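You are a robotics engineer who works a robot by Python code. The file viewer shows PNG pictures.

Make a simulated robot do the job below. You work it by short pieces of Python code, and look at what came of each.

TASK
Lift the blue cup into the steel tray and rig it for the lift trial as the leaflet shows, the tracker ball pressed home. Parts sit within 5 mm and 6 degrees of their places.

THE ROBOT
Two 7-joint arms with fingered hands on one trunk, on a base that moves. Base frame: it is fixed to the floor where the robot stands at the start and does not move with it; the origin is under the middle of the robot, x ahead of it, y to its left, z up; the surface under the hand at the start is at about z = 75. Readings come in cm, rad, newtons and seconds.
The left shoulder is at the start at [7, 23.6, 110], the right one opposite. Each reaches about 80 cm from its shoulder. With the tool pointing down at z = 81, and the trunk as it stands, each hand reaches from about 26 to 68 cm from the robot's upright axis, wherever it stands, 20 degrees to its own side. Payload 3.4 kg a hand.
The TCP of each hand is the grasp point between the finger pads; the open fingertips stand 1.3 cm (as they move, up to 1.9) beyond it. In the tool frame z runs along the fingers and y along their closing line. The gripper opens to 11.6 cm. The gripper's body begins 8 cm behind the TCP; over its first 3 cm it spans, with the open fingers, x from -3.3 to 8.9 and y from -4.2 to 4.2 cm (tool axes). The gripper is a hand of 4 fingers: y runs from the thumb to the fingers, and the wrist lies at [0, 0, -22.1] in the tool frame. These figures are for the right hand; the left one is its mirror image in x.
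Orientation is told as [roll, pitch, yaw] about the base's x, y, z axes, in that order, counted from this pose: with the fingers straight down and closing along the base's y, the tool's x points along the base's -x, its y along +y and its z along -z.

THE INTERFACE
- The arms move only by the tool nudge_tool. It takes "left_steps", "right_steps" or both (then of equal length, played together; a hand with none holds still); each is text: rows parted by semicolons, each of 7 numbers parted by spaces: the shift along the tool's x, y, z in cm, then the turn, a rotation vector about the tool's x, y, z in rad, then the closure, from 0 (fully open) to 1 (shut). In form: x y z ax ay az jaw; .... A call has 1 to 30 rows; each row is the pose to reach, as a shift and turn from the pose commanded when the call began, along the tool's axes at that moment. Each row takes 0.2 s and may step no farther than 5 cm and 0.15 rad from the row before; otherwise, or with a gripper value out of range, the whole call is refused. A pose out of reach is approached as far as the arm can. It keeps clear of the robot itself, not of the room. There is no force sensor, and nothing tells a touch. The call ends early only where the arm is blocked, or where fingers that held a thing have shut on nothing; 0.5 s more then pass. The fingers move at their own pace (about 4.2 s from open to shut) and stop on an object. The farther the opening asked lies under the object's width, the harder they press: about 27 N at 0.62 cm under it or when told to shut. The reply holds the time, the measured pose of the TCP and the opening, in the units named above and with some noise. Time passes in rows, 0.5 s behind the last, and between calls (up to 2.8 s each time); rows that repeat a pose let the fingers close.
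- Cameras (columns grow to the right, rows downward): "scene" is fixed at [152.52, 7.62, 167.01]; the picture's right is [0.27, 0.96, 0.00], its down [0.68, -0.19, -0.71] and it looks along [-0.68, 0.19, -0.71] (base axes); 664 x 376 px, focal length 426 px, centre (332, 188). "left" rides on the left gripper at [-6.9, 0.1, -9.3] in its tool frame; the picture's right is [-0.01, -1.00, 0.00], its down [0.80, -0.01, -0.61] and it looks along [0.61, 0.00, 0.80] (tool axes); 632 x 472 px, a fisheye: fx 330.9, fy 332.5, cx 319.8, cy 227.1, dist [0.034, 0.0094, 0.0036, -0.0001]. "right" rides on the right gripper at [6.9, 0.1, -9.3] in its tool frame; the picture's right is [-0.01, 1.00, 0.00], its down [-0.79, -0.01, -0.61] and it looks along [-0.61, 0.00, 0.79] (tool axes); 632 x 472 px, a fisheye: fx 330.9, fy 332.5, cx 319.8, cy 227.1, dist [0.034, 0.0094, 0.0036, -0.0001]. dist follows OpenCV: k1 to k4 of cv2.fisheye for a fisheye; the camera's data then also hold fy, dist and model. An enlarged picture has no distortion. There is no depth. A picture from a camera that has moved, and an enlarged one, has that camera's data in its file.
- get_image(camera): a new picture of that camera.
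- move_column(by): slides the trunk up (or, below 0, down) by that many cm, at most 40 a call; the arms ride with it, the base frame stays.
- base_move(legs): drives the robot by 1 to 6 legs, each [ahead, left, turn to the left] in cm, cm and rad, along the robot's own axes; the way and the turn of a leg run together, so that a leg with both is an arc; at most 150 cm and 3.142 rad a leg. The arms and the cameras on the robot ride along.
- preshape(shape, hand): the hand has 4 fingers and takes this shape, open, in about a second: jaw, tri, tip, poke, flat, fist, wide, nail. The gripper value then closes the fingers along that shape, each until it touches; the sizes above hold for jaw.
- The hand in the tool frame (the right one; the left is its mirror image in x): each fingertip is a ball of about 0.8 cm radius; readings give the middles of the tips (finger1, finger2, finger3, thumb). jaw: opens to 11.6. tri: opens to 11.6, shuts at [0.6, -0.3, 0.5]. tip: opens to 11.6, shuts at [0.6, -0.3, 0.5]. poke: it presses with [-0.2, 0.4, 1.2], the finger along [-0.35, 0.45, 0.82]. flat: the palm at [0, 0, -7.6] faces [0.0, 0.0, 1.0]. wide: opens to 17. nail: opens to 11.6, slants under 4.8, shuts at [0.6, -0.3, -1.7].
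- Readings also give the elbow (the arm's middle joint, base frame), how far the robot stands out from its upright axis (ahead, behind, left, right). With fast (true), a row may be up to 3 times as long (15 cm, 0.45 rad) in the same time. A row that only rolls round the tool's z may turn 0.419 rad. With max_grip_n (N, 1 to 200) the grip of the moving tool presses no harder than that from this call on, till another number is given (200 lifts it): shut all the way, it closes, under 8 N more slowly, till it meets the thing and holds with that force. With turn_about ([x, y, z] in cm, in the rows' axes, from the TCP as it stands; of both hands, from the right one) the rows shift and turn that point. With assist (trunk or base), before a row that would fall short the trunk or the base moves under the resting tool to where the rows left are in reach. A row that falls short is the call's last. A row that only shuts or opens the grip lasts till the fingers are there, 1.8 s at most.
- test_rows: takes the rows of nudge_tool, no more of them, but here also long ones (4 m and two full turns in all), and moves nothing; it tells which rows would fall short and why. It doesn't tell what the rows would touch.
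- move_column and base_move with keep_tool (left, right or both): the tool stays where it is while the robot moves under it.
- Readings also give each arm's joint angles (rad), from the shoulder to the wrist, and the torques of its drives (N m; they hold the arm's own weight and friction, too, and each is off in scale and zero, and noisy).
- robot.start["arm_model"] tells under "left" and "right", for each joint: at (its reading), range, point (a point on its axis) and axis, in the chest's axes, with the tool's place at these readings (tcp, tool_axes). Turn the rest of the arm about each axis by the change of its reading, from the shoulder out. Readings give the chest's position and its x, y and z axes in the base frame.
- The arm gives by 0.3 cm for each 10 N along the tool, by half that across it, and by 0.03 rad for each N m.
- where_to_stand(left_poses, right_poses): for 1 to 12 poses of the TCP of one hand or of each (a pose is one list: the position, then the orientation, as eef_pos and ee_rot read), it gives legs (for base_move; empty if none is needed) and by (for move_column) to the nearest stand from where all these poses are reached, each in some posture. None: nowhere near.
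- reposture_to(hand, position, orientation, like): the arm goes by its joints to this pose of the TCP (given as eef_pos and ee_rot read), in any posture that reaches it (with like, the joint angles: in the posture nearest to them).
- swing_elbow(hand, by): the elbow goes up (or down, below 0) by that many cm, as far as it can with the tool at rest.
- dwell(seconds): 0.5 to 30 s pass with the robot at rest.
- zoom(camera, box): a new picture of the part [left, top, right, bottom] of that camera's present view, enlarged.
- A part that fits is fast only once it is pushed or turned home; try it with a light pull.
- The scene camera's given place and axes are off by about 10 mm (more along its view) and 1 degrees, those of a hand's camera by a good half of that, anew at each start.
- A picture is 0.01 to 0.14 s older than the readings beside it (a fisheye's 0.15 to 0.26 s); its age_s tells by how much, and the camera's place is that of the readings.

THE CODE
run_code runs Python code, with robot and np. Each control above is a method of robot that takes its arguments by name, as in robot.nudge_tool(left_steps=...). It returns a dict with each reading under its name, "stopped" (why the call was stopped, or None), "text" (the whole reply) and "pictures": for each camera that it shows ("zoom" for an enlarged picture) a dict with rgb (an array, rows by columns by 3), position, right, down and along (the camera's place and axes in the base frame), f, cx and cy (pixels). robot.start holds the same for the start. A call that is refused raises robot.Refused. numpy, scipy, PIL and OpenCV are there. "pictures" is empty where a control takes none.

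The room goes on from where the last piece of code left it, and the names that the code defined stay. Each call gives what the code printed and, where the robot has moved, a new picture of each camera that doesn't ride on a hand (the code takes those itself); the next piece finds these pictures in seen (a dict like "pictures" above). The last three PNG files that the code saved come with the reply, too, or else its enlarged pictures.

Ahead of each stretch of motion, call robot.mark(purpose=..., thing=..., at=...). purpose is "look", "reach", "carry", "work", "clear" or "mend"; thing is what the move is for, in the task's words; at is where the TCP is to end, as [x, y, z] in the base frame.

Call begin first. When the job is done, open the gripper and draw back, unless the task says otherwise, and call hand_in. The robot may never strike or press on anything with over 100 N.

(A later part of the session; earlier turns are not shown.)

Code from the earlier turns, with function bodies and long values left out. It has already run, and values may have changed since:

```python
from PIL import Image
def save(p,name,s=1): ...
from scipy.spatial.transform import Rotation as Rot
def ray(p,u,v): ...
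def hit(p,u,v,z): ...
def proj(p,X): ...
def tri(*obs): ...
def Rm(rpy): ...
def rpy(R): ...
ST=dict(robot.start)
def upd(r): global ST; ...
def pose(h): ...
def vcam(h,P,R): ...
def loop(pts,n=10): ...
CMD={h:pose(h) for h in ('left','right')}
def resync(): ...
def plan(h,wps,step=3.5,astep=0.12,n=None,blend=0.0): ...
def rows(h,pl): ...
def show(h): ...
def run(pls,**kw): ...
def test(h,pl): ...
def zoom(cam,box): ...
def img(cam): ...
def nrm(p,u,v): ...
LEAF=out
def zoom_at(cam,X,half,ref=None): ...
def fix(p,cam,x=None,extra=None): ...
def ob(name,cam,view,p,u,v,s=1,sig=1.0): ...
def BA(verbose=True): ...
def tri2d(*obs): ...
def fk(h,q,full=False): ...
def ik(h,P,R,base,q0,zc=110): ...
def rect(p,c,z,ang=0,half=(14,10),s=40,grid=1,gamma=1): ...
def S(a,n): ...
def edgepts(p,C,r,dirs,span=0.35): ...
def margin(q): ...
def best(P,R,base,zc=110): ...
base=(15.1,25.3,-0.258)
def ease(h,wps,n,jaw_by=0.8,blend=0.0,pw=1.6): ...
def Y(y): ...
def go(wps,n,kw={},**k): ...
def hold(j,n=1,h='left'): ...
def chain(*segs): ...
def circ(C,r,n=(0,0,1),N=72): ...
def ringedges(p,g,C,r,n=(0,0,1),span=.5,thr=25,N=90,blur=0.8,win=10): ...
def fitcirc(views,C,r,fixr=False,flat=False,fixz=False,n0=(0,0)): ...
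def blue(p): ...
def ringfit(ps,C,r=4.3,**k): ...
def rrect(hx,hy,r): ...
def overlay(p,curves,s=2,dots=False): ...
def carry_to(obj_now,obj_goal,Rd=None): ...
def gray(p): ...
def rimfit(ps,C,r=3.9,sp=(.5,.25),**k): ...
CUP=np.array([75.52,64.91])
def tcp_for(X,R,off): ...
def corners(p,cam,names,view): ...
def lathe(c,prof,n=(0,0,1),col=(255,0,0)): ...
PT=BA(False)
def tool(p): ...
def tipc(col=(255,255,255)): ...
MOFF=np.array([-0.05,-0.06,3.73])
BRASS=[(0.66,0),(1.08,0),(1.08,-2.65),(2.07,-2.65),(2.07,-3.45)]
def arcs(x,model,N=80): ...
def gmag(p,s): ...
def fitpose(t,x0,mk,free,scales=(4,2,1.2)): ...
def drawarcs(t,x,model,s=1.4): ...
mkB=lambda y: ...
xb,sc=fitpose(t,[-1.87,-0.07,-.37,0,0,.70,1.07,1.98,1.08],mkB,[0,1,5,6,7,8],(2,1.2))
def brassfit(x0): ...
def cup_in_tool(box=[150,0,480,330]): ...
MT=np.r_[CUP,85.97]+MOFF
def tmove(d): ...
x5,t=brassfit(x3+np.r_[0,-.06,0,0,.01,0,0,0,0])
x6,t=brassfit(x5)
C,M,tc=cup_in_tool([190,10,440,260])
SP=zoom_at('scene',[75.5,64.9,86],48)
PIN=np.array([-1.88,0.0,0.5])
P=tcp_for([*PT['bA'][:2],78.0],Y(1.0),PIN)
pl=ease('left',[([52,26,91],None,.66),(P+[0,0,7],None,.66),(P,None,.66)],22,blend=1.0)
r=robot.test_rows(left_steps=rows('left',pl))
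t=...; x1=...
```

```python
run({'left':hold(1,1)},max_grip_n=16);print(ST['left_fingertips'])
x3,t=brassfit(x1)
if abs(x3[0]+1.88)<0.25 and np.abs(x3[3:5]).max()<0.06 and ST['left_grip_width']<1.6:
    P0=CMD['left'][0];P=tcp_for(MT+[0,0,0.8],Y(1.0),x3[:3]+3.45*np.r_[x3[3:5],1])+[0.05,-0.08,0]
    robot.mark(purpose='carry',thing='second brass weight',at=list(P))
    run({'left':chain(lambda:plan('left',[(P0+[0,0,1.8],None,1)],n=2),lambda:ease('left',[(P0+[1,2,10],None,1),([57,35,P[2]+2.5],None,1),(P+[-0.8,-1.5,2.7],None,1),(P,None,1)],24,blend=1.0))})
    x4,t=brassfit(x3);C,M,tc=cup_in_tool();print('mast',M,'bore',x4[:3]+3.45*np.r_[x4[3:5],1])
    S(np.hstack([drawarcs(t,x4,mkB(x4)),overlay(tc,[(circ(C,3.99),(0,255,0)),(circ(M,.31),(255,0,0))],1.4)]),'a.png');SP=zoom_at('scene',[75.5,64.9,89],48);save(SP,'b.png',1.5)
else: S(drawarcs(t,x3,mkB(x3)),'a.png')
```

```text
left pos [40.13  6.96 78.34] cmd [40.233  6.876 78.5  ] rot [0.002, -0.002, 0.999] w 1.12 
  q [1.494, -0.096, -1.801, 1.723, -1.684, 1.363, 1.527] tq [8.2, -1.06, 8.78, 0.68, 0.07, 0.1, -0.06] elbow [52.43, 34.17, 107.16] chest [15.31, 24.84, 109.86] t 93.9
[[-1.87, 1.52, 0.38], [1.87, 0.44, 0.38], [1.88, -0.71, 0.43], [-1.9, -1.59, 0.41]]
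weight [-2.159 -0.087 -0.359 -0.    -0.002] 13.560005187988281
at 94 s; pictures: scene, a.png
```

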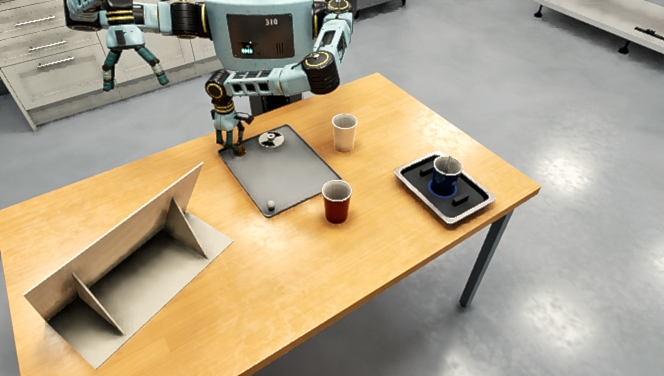

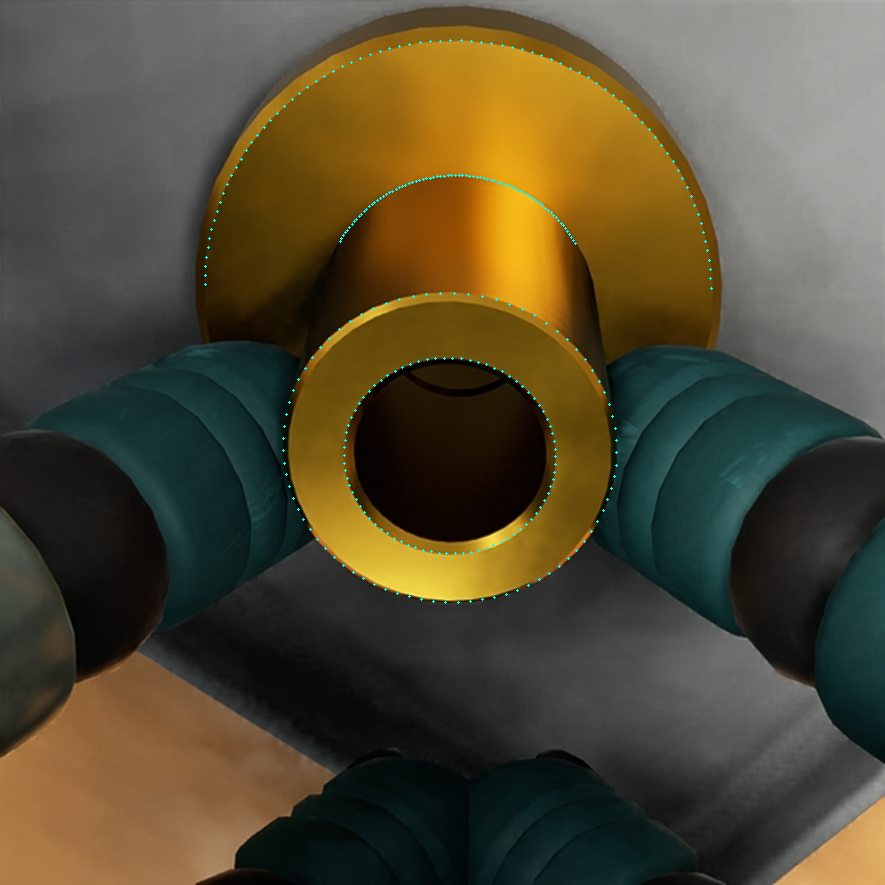

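```python
P0=CMD['left'][0];P=tcp_for(MT+[0,0,0.8],Y(1.0),x3[:3]+3.45*np.r_[x3[3:5],1])+[0.05,-0.08,0]
robot.mark(purpose='carry',thing='second brass weight',at=list(P))
go([(P0+[0,0,2.0],None,1)],3)
x2=x3;x3,t=brassfit(x2);S(drawarcs(t,x3,mkB(x3)),'a.png')
if np.abs(x3[:3]-x2[:3])[[0,2]].max()<0.03:
    go([(P0+[1,2,10],None,1),([57,35,P[2]+2.5],None,1),(P+[-0.8,-1.5,2.7],None,1),(P,None,1)],24,blend=1.0)
    x4,t=brassfit(x3);C,M,tc=cup_in_tool();print('mast',M,'bore',x4[:3]+3.45*np.r_[x4[3:5],1])
    S(np.hstack([drawarcs(t,x4,mkB(x4)),overlay(tc,[(circ(C,3.99),(0,255,0)),(circ(M,.31),(255,0,0))],1.4)]),'a.png');SP=zoom_at('scene',[75.5,64.9,89],48);save(SP,'b.png',1.5)
```

```text
left pos [40.27  6.96 80.32] cmd [40.233  6.876 80.5  ] rot [0.002, -0.002, 0.999] w 1.13 
  q [1.524, -0.087, -1.761, 1.74, -1.651, 1.396, 1.527] tq [8.43, -0.9, 8.93, 0.57, 0.04, 0.1, -0.07] elbow [52.72, 34.4, 108.22] chest [15.31, 24.84, 109.86] t 95.1
weight [-2.216 -0.053 -0.383  0.018 -0.012] 13.074824333190918
at 95 s; pictures: scene, a.png
```

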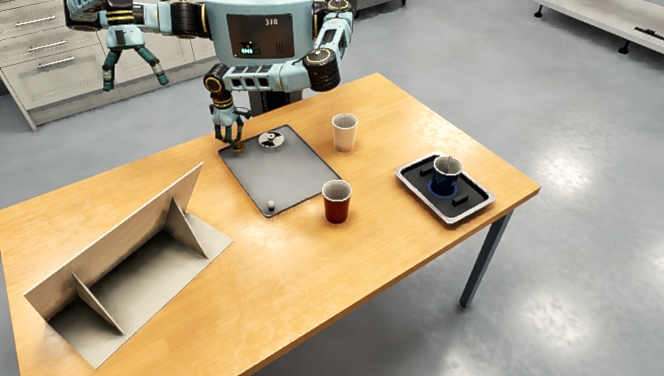

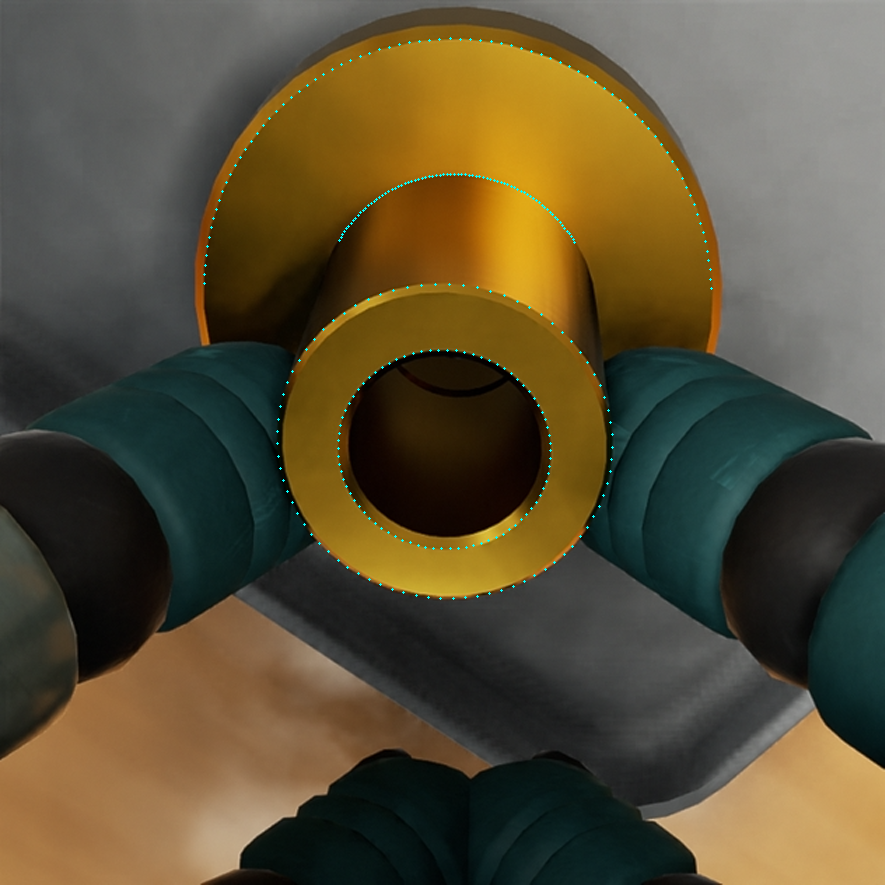

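```python
upd(robot.dwell(seconds=1.0));print(ST['time_s'],ST['left_fingertips'])
x2=x3;x3,t=brassfit(x2)
```

```text
96.1 [[-1.88, 1.4, 0.41], [1.93, 0.34, 0.36], [1.88, -0.71, 0.43], [-1.87, -1.58, 0.41]]
weight [-2.217 -0.052 -0.383  0.018 -0.012] 13.410242080688477
at 96 s; pictures: scene, 190_zoom.png
```

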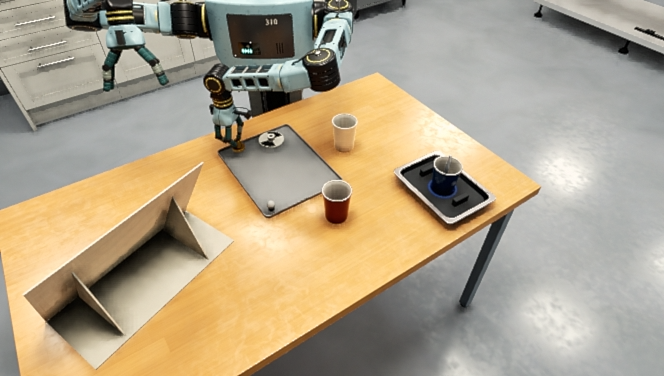

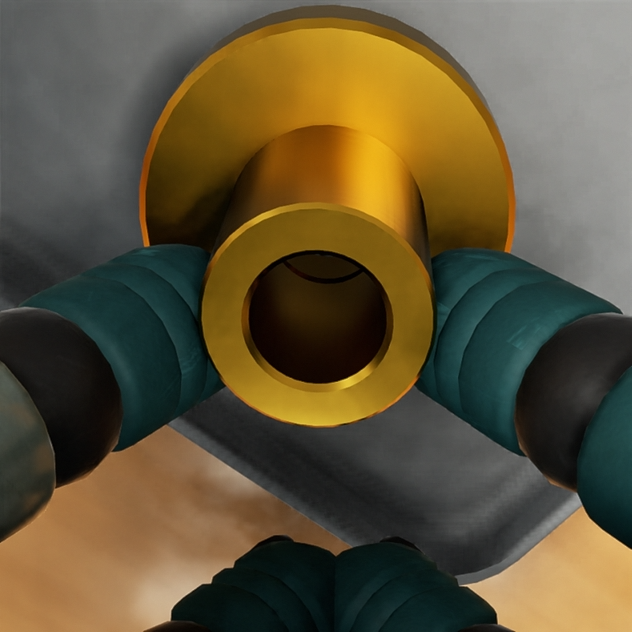

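```python
go([(P0+[1,2,10],None,1),([57,35,P[2]+2.5],None,1),(P+[-0.8,-1.5,2.7],None,1),(P,None,1)],26,blend=1.0)
x4,t=brassfit(x3);C,M,tc=cup_in_tool();print('mast',M,'bore',x4[:3]+3.45*np.r_[x4[3:5],1])
S(np.hstack([drawarcs(t,x4,mkB(x4)),overlay(tc,[(circ(C,3.99),(0,255,0)),(circ(M,.31),(255,0,0))],1.4)]),'a.png');SP=zoom_at('scene',[75.5,64.9,89],48);save(SP,'b.png',1.5)
```

```text
left pos [74.25 63.06 93.53] cmd [74.275 63.003 93.591] rot [0.002, 0.0, 1.0] w 1.13 
  q [1.672, 1.29, -1.511, 1.299, -1.588, 1.728, -0.304] tq [8.15, -1.58, 8.75, 0.92, 0.02, 0.09, -0.03] elbow [44.21, 68.23, 111.35] chest [15.32, 25.18, 109.86] t 102.5
weight [-2.144 -0.066 -0.275  0.001 -0.013] 13.448659896850586
rim [-2.011 -0.19   7.658] (0.003060639188980252, [64])
mast [-1.933 -0.173  3.928] bore [-2.142 -0.11   3.175]
at 103 s; pictures: scene, a.png, b.png
```

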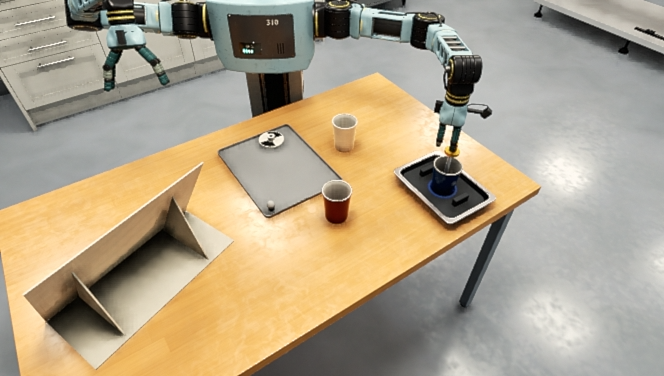

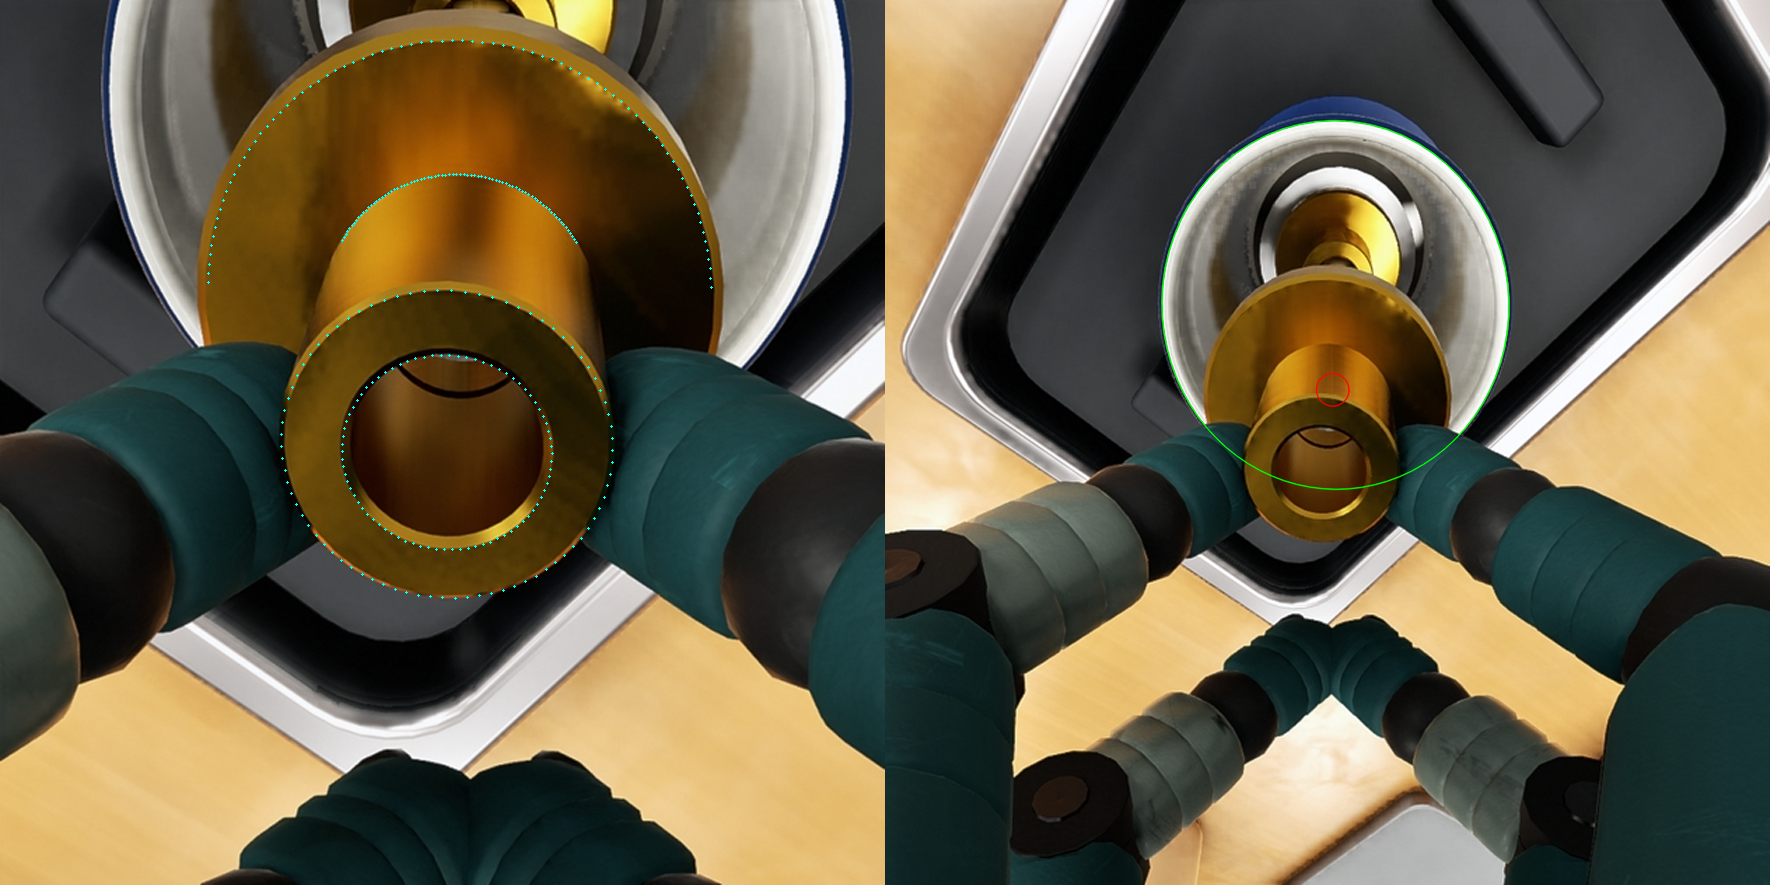

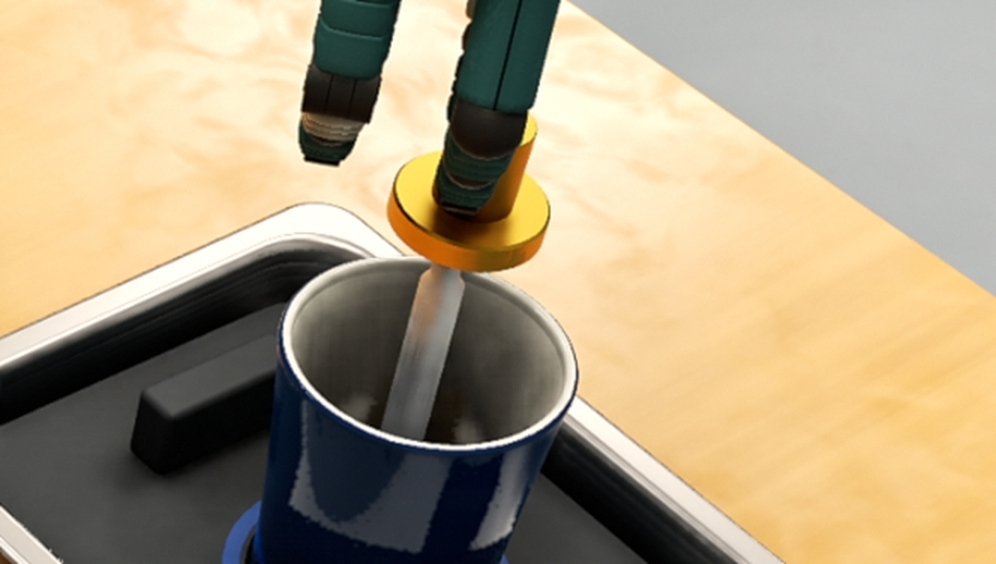

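```python
def align(part,goal,axis=(0,0,1),spin=0.0):
    """commanded pose that takes the tool-frame point part to the tool-frame point goal, and turns axis to straight down"""
    P,R=CMD['left'];dn=pose('left')[1].T@np.array([0,0,-1.]);a=np.array(axis,float)/np.linalg.norm(axis)
    D=(Rot.from_rotvec(-spin*dn)*Rot.from_rotvec(np.cross(a,dn))).as_matrix()
    return P+R@(np.array(goal)-D@np.array(part)),R@D
P,R=align([-2.15,-0.11,3.07],M+[-0.02,0,0],[0.018,-0.012,1])
robot.mark(purpose='carry',thing='second brass weight',at=[P[0],P[1],87.5])
go([(P+[0,0,.4],R,1),(P-[0,0,.7],R,1)],5)
x5,t=brassfit(x3);C,M,tc=cup_in_tool();print('mast',M,'bore',x5[:3]+3.45*np.r_[x5[3:5],1])
S(np.hstack([drawarcs(t,x5,mkB(x5)),overlay(tc,[(circ(C,3.99),(0,255,0)),(circ(M,.31),(255,0,0))],1.4)]),'a.png');SP=zoom_at('scene',[75.5,64.9,89],48);save(SP,'b.png',1.5)
```

```text
left pos [74.12 62.69 92.08] cmd [74.218 62.74  91.995] rot [0.01, -0.022, 0.997] w 1.13 
  q [1.642, 1.299, -1.524, 1.34, -1.602, 1.691, -0.276] tq [7.53, -1.1, 8.61, 0.42, -0.02, -0.05, -0.08] elbow [44.16, 68.27, 110.93] chest [15.32, 25.18, 109.86] t 104.0
weight [-2.145 -0.065 -0.27   0.003 -0.014] 13.646871566772461
rim [-2.382 -0.146  6.299] (0.0035849091108670628, [63])
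mast [-2.386 -0.1    2.569] bore [-2.133 -0.112  3.18 ]
at 104 s; pictures: scene, a.png, b.png
```

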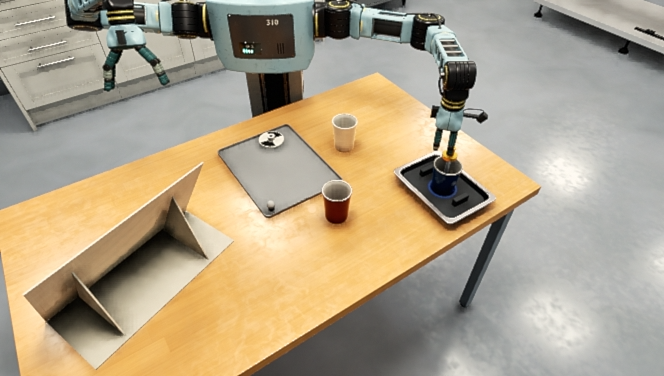

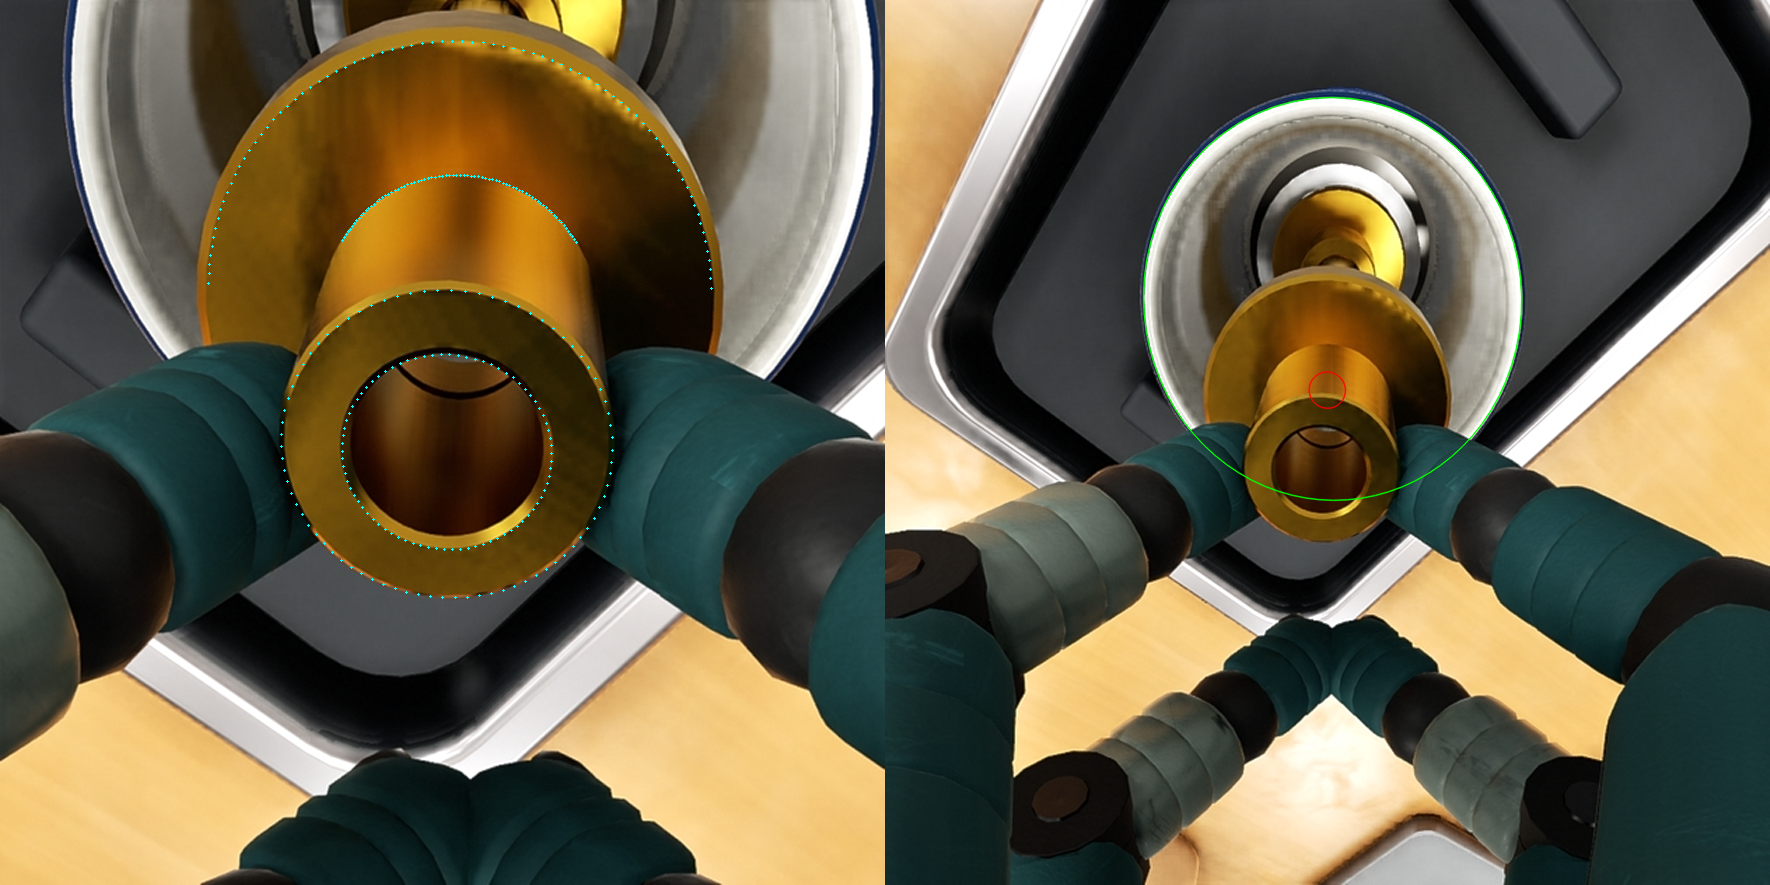

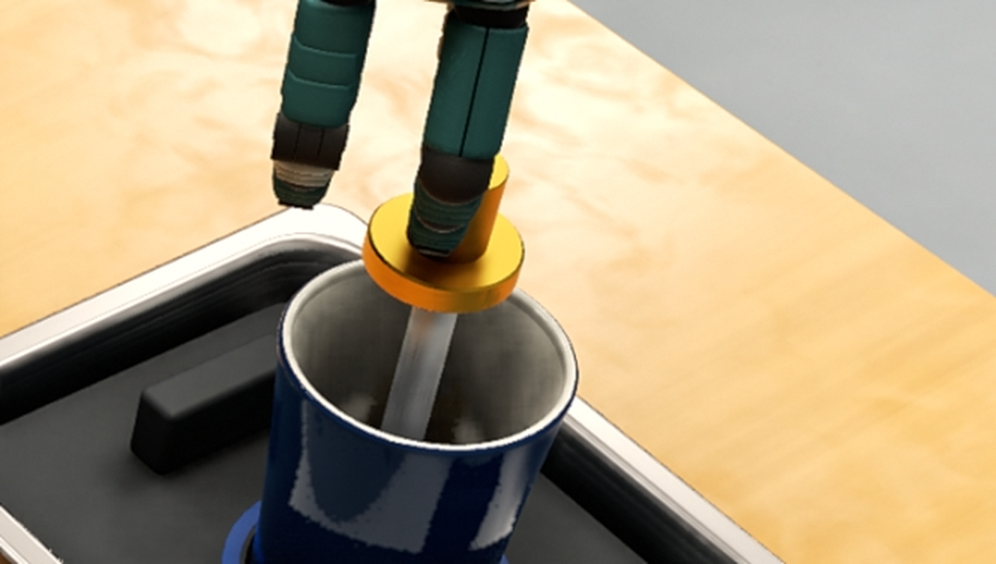

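```python
run({'left':plan('left',[(tmove([-0.18,0,0])-[0,0,.25],None,1)],n=2)})
C,M,tc=cup_in_tool();e=M[:2]-[-2.16,-0.10];print('mast',M,e)
if np.abs(e).max()<0.11:
    Pn=tmove([.6*e[0],.6*e[1],0]);run({'left':plan('left',[(Pn-[0,0,.4],None,1),(Pn-[0,0,C[2]-1.85],None,1)],n=9)})
    C,M,tc=cup_in_tool();print('mast',M)
x5,t=brassfit(x3)
S(np.hstack([drawarcs(t,x5,mkB(x5)),overlay(tc,[(circ(C,3.99),(0,255,0)),(circ(M,.31),(255,0,0))],1.4)]),'a.png');SP=zoom_at('scene',[75.5,64.9,87],48);save(SP,'b.png',1.5)
```

```text
left pos [74.27 62.85 91.71] cmd [74.316 62.892 91.749] rot [0.01, -0.02, 0.997] w 1.13 
  q [1.637, 1.295, -1.525, 1.326, -1.602, 1.684, -0.284] tq [7.51, -1.54, 8.79, 0.63, -0.04, -0.08, -0.09] elbow [44.23, 68.13, 110.63] chest [15.33, 25.18, 109.86] t 104.7
rim [-2.206 -0.14   6.033] (0.002424861113265564, [64])
mast [-2.203 -0.093  2.302] [-0.043  0.007]
left pos [74.32 62.94 87.76] cmd [74.326 62.916 87.566] rot [0.01, -0.02, 0.997] w 1.13 
  q [1.555, 1.304, -1.548, 1.34, -1.599, 1.58, -0.278] tq [7.65, -0.79, 8.68, 0.45, 0.0, -0.11, -0.06] elbow [44.11, 68.4, 109.96] chest [15.32, 25.18, 109.86] t 106.9
rim [-2.26  -0.088  2.091] (0.003310337094393656, [74])
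mast [-2.257 -0.042 -1.64 ]
weight [-2.151 -0.073 -0.287  0.005 -0.011] 12.173149108886719
at 107 s; pictures: scene, a.png, b.png
```

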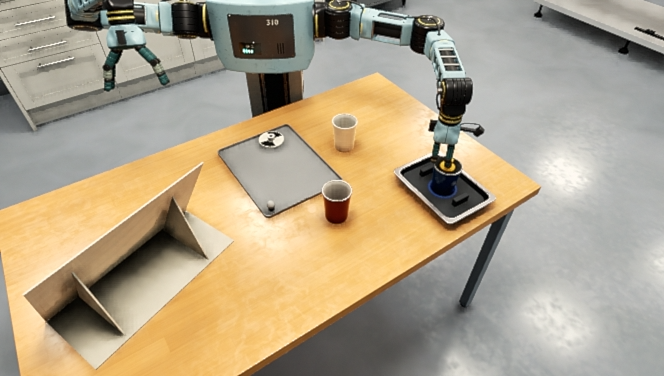

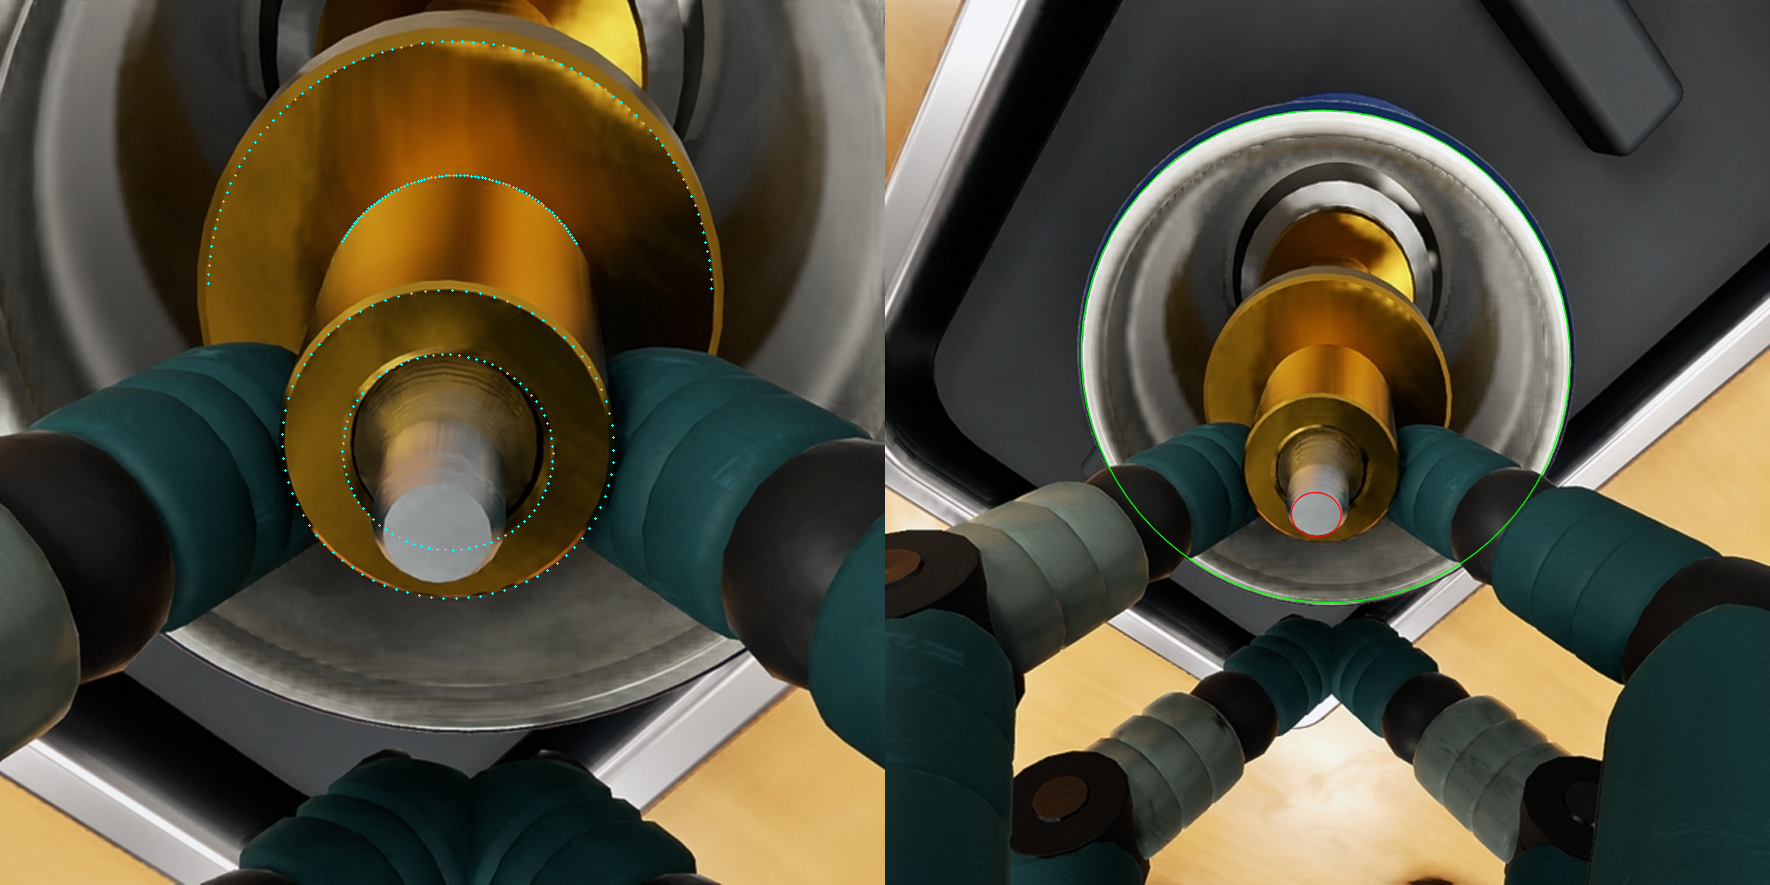

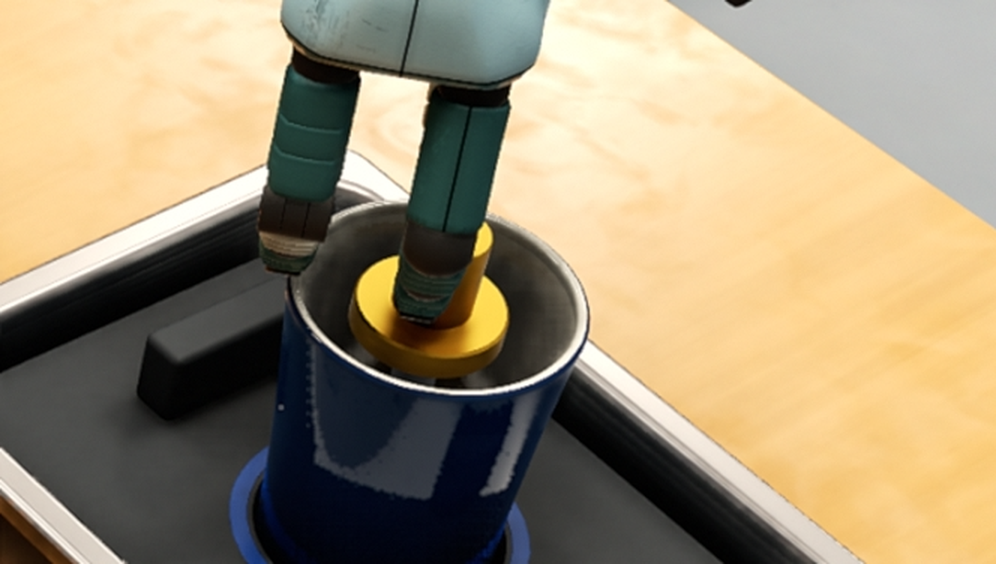

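```python
P=CMD['left'][0]
robot.mark(purpose='clear',thing='second brass weight',at=list(P+[0,0,7]))
run({'left':chain(lambda:hold(0.72,1),lambda:ease('left',[(P+[0,0,7],Y(1.0),0.64)],6))})
C,M,tc=cup_in_tool([190,10,440,260]);SP=zoom_at('scene',[75.5,64.9,86],48)
S(np.hstack([overlay(tc,[],1.4),overlay(tc,[(circ(C,3.99),(0,255,0)),(circ(M,.31),(255,0,0))]+lathe(M+[0,0,13.25-6.9],BRASS,(0,0,-1),(0,255,255)),1.4)]),'a.png');save(SP,'b.png',1.5)
Image.fromarray(LEAF[1000:,700:2100]).save('c.png')
for n in ('d+x','d+y','d-x','d-y'): d=PT[n]-np.mean([PT[k] for k in ('d+x','d+y','d-x','d-y')],0);print(n,np.arctan2(d[1],d[0]),np.linalg.norm(d))
```

```text
left pos [74.38 63.02 94.59] cmd [74.326 62.916 94.566] rot [0.006, -0.004, 0.998] w 4.16 
  q [1.665, 1.278, -1.468, 1.293, -1.606, 1.766, -0.3] tq [7.91, -1.34, 8.19, 1.04, 0.03, 0.06, -0.01] elbow [44.62, 67.98, 110.91] chest [15.3, 25.16, 109.86] t 109.6
rim [-2.184 -0.112  8.776] (0.0013615659282733006, [90])
d+x 0.20176185018385623 3.9940709056317902
d+y 1.7731563850095649 3.989661166085431
d-x -2.941947553929189 3.9934642034536014
d-y -1.368589461524063 3.9980939166204275
at 110 s; pictures: scene, a.png, b.png, c.png
```

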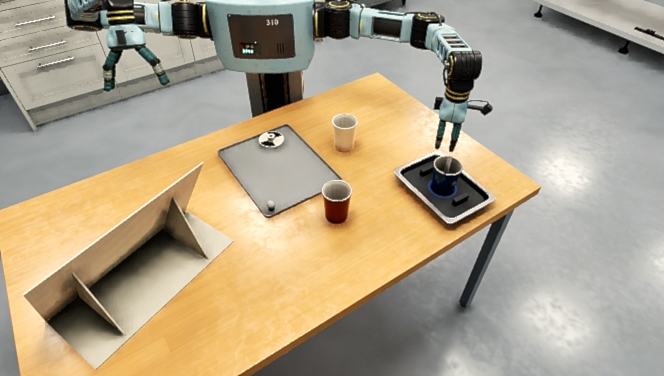

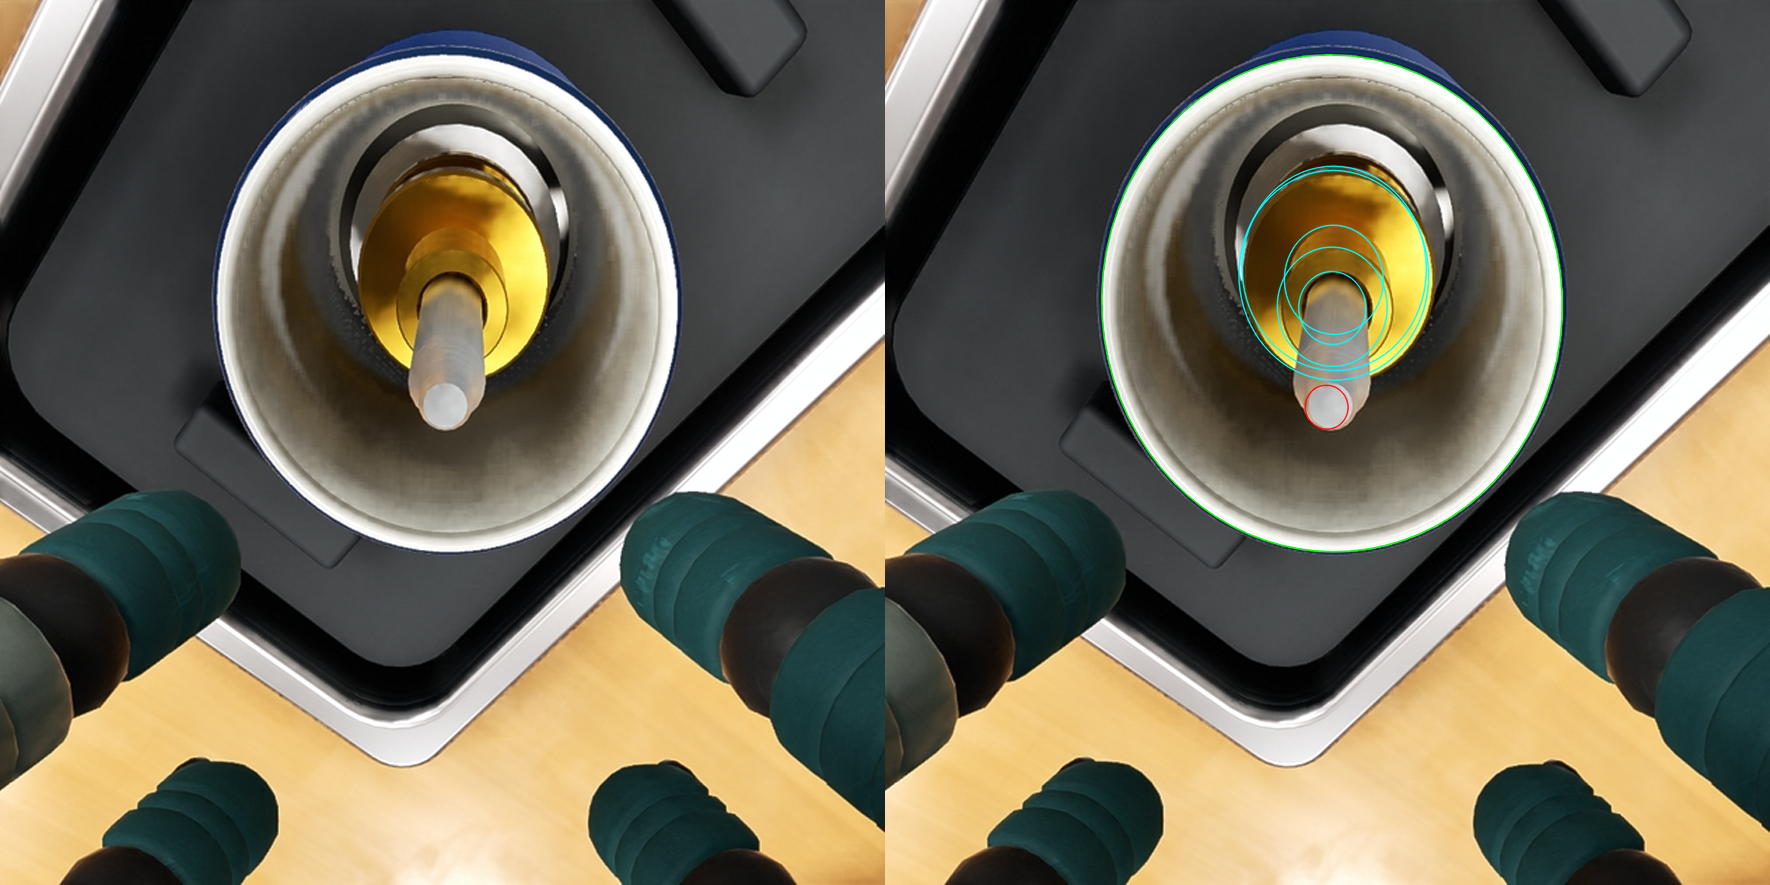

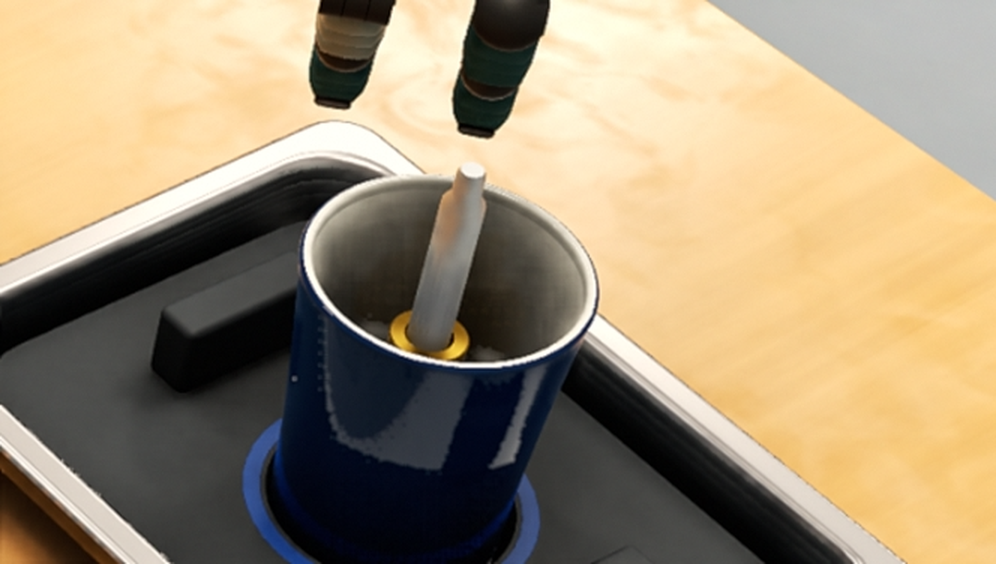

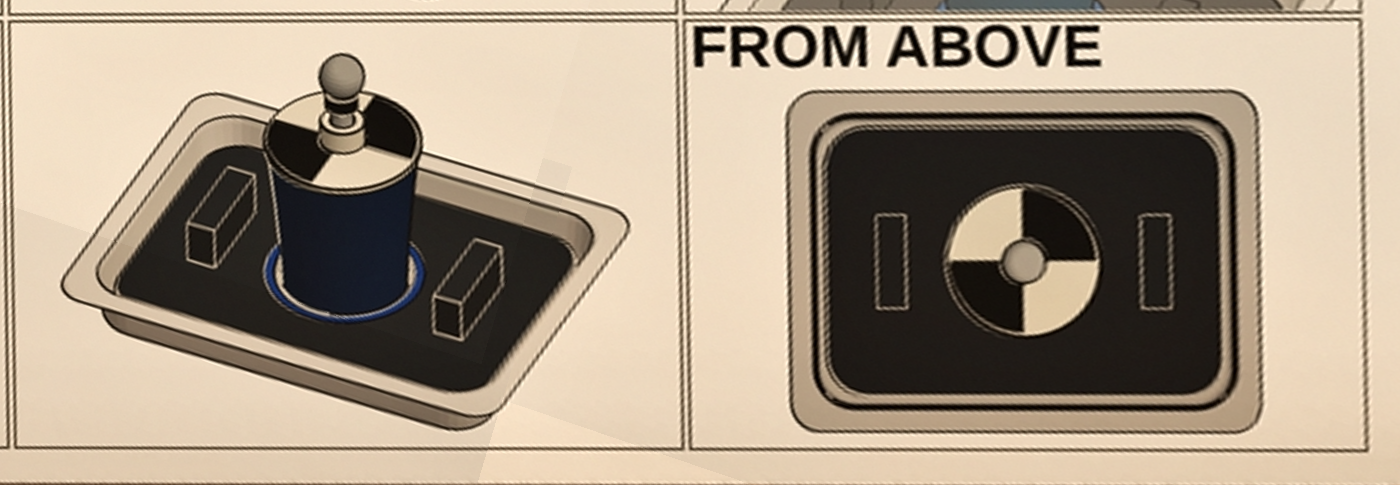

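```python
print(hit(tc,445/1.4,406/1.4,M[2])-M)
MOFF=MOFF+pose('left')[1]@np.r_[(hit(tc,445/1.4,406/1.4,M[2])-M)[:2],0];MT=np.r_[CUP,85.97]+MOFF;print(MOFF)
YL=1.0-1.641
P=tcp_for([*PT['disc'][:2],77.9],Y(YL),PIN)
pl=ease('left',[([52,36,92],Y(0.0),.62),(P+[0.5,0.3,7],Y(YL),.62),(P,None,.62)],22,blend=1.0)
r=robot.test_rows(left_steps=rows('left',pl));print(len(pl),r['text'])
print(ik('left',P,Y(YL),base,[1.8,0.1,-2.1,2.2,-1.6,1,0.1]))
```

```text
[-0.022 -0.048  0.   ]
[ 0.002 -0.068  3.73 ]
22 every row is in reach
left fingertips at the last pose, as now bent (base frame): [[40.2, 22.3, 77.9], [37.1, 24.6, 77.8], [33.7, 19.9, 77.9], [36.6, 17.7, 77.8]]
(array([ 1.873,  0.128, -2.099,  2.32 , -1.675,  1.011,  0.187]), 0.0, array([ 53.622,  40.421, 116.914]))
at 110 s; pictures: scene
```

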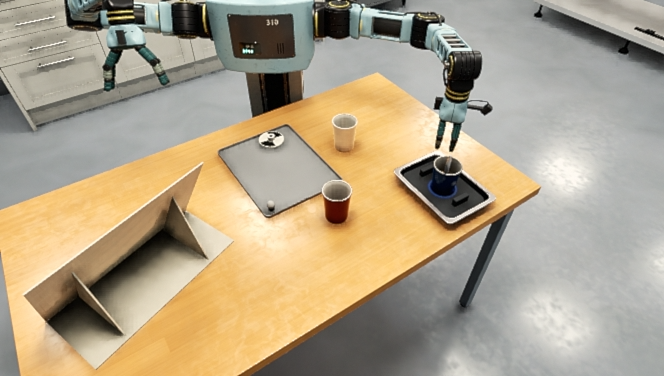

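```python
P[2]=78.15
robot.mark(purpose='reach',thing='chequered lid',at=list(P))
go([([53,35,93],Y(0.0),.62),(P+[0.5,0.3,7],Y(YL),.62),(P,None,.62)],22,blend=1.0);print(ST['left_fingertips'])
z=zoom('left',[150,20,480,350]);t=tool(z);L20=z
mkL=lambda y:[(y[5],0,3.1),(y[6],0.0,3.1),(y[7],1.37,1.2)]
P,R=pose('left');c=R.T@(PT['disc']-P);print(c)
xl,sc=fitpose(t,[*c,0,0,.68,1.2,4.2],mkL,[0,1,5,6,7],(3,2,1.2));print(xl,sc)
S(np.hstack([overlay(t,[],1.4),drawarcs(t,xl,mkL(xl))]),'a.png');SP=zoom_at('scene',[38.4,19.9,78],48);save(SP,'b.png',1.5)
```

```text
left pos [36.83 21.05 78.11] cmd [36.919 21.047 78.15 ] rot [0.001, 0.003, -0.636] w 4.34 
  q [1.44, 0.309, -1.854, 2.328, -1.887, 1.429, 0.11] tq [7.39, -0.2, 6.73, 2.0, 0.01, 0.0, -0.09] elbow [54.95, 44.82, 105.58] chest [15.3, 24.99, 109.83] t 115.2
[[-1.87, 2.97, 0.41], [1.93, 2.92, 0.49], [1.86, -3.05, 0.38], [-1.84, -2.98, 0.53]]
[-1.954  0.041  0.258]
[-1.921  0.156  0.258  0.     0.     0.642  1.188  4.166] 21.99786376953125
at 115 s; pictures: scene, a.png, b.png
```

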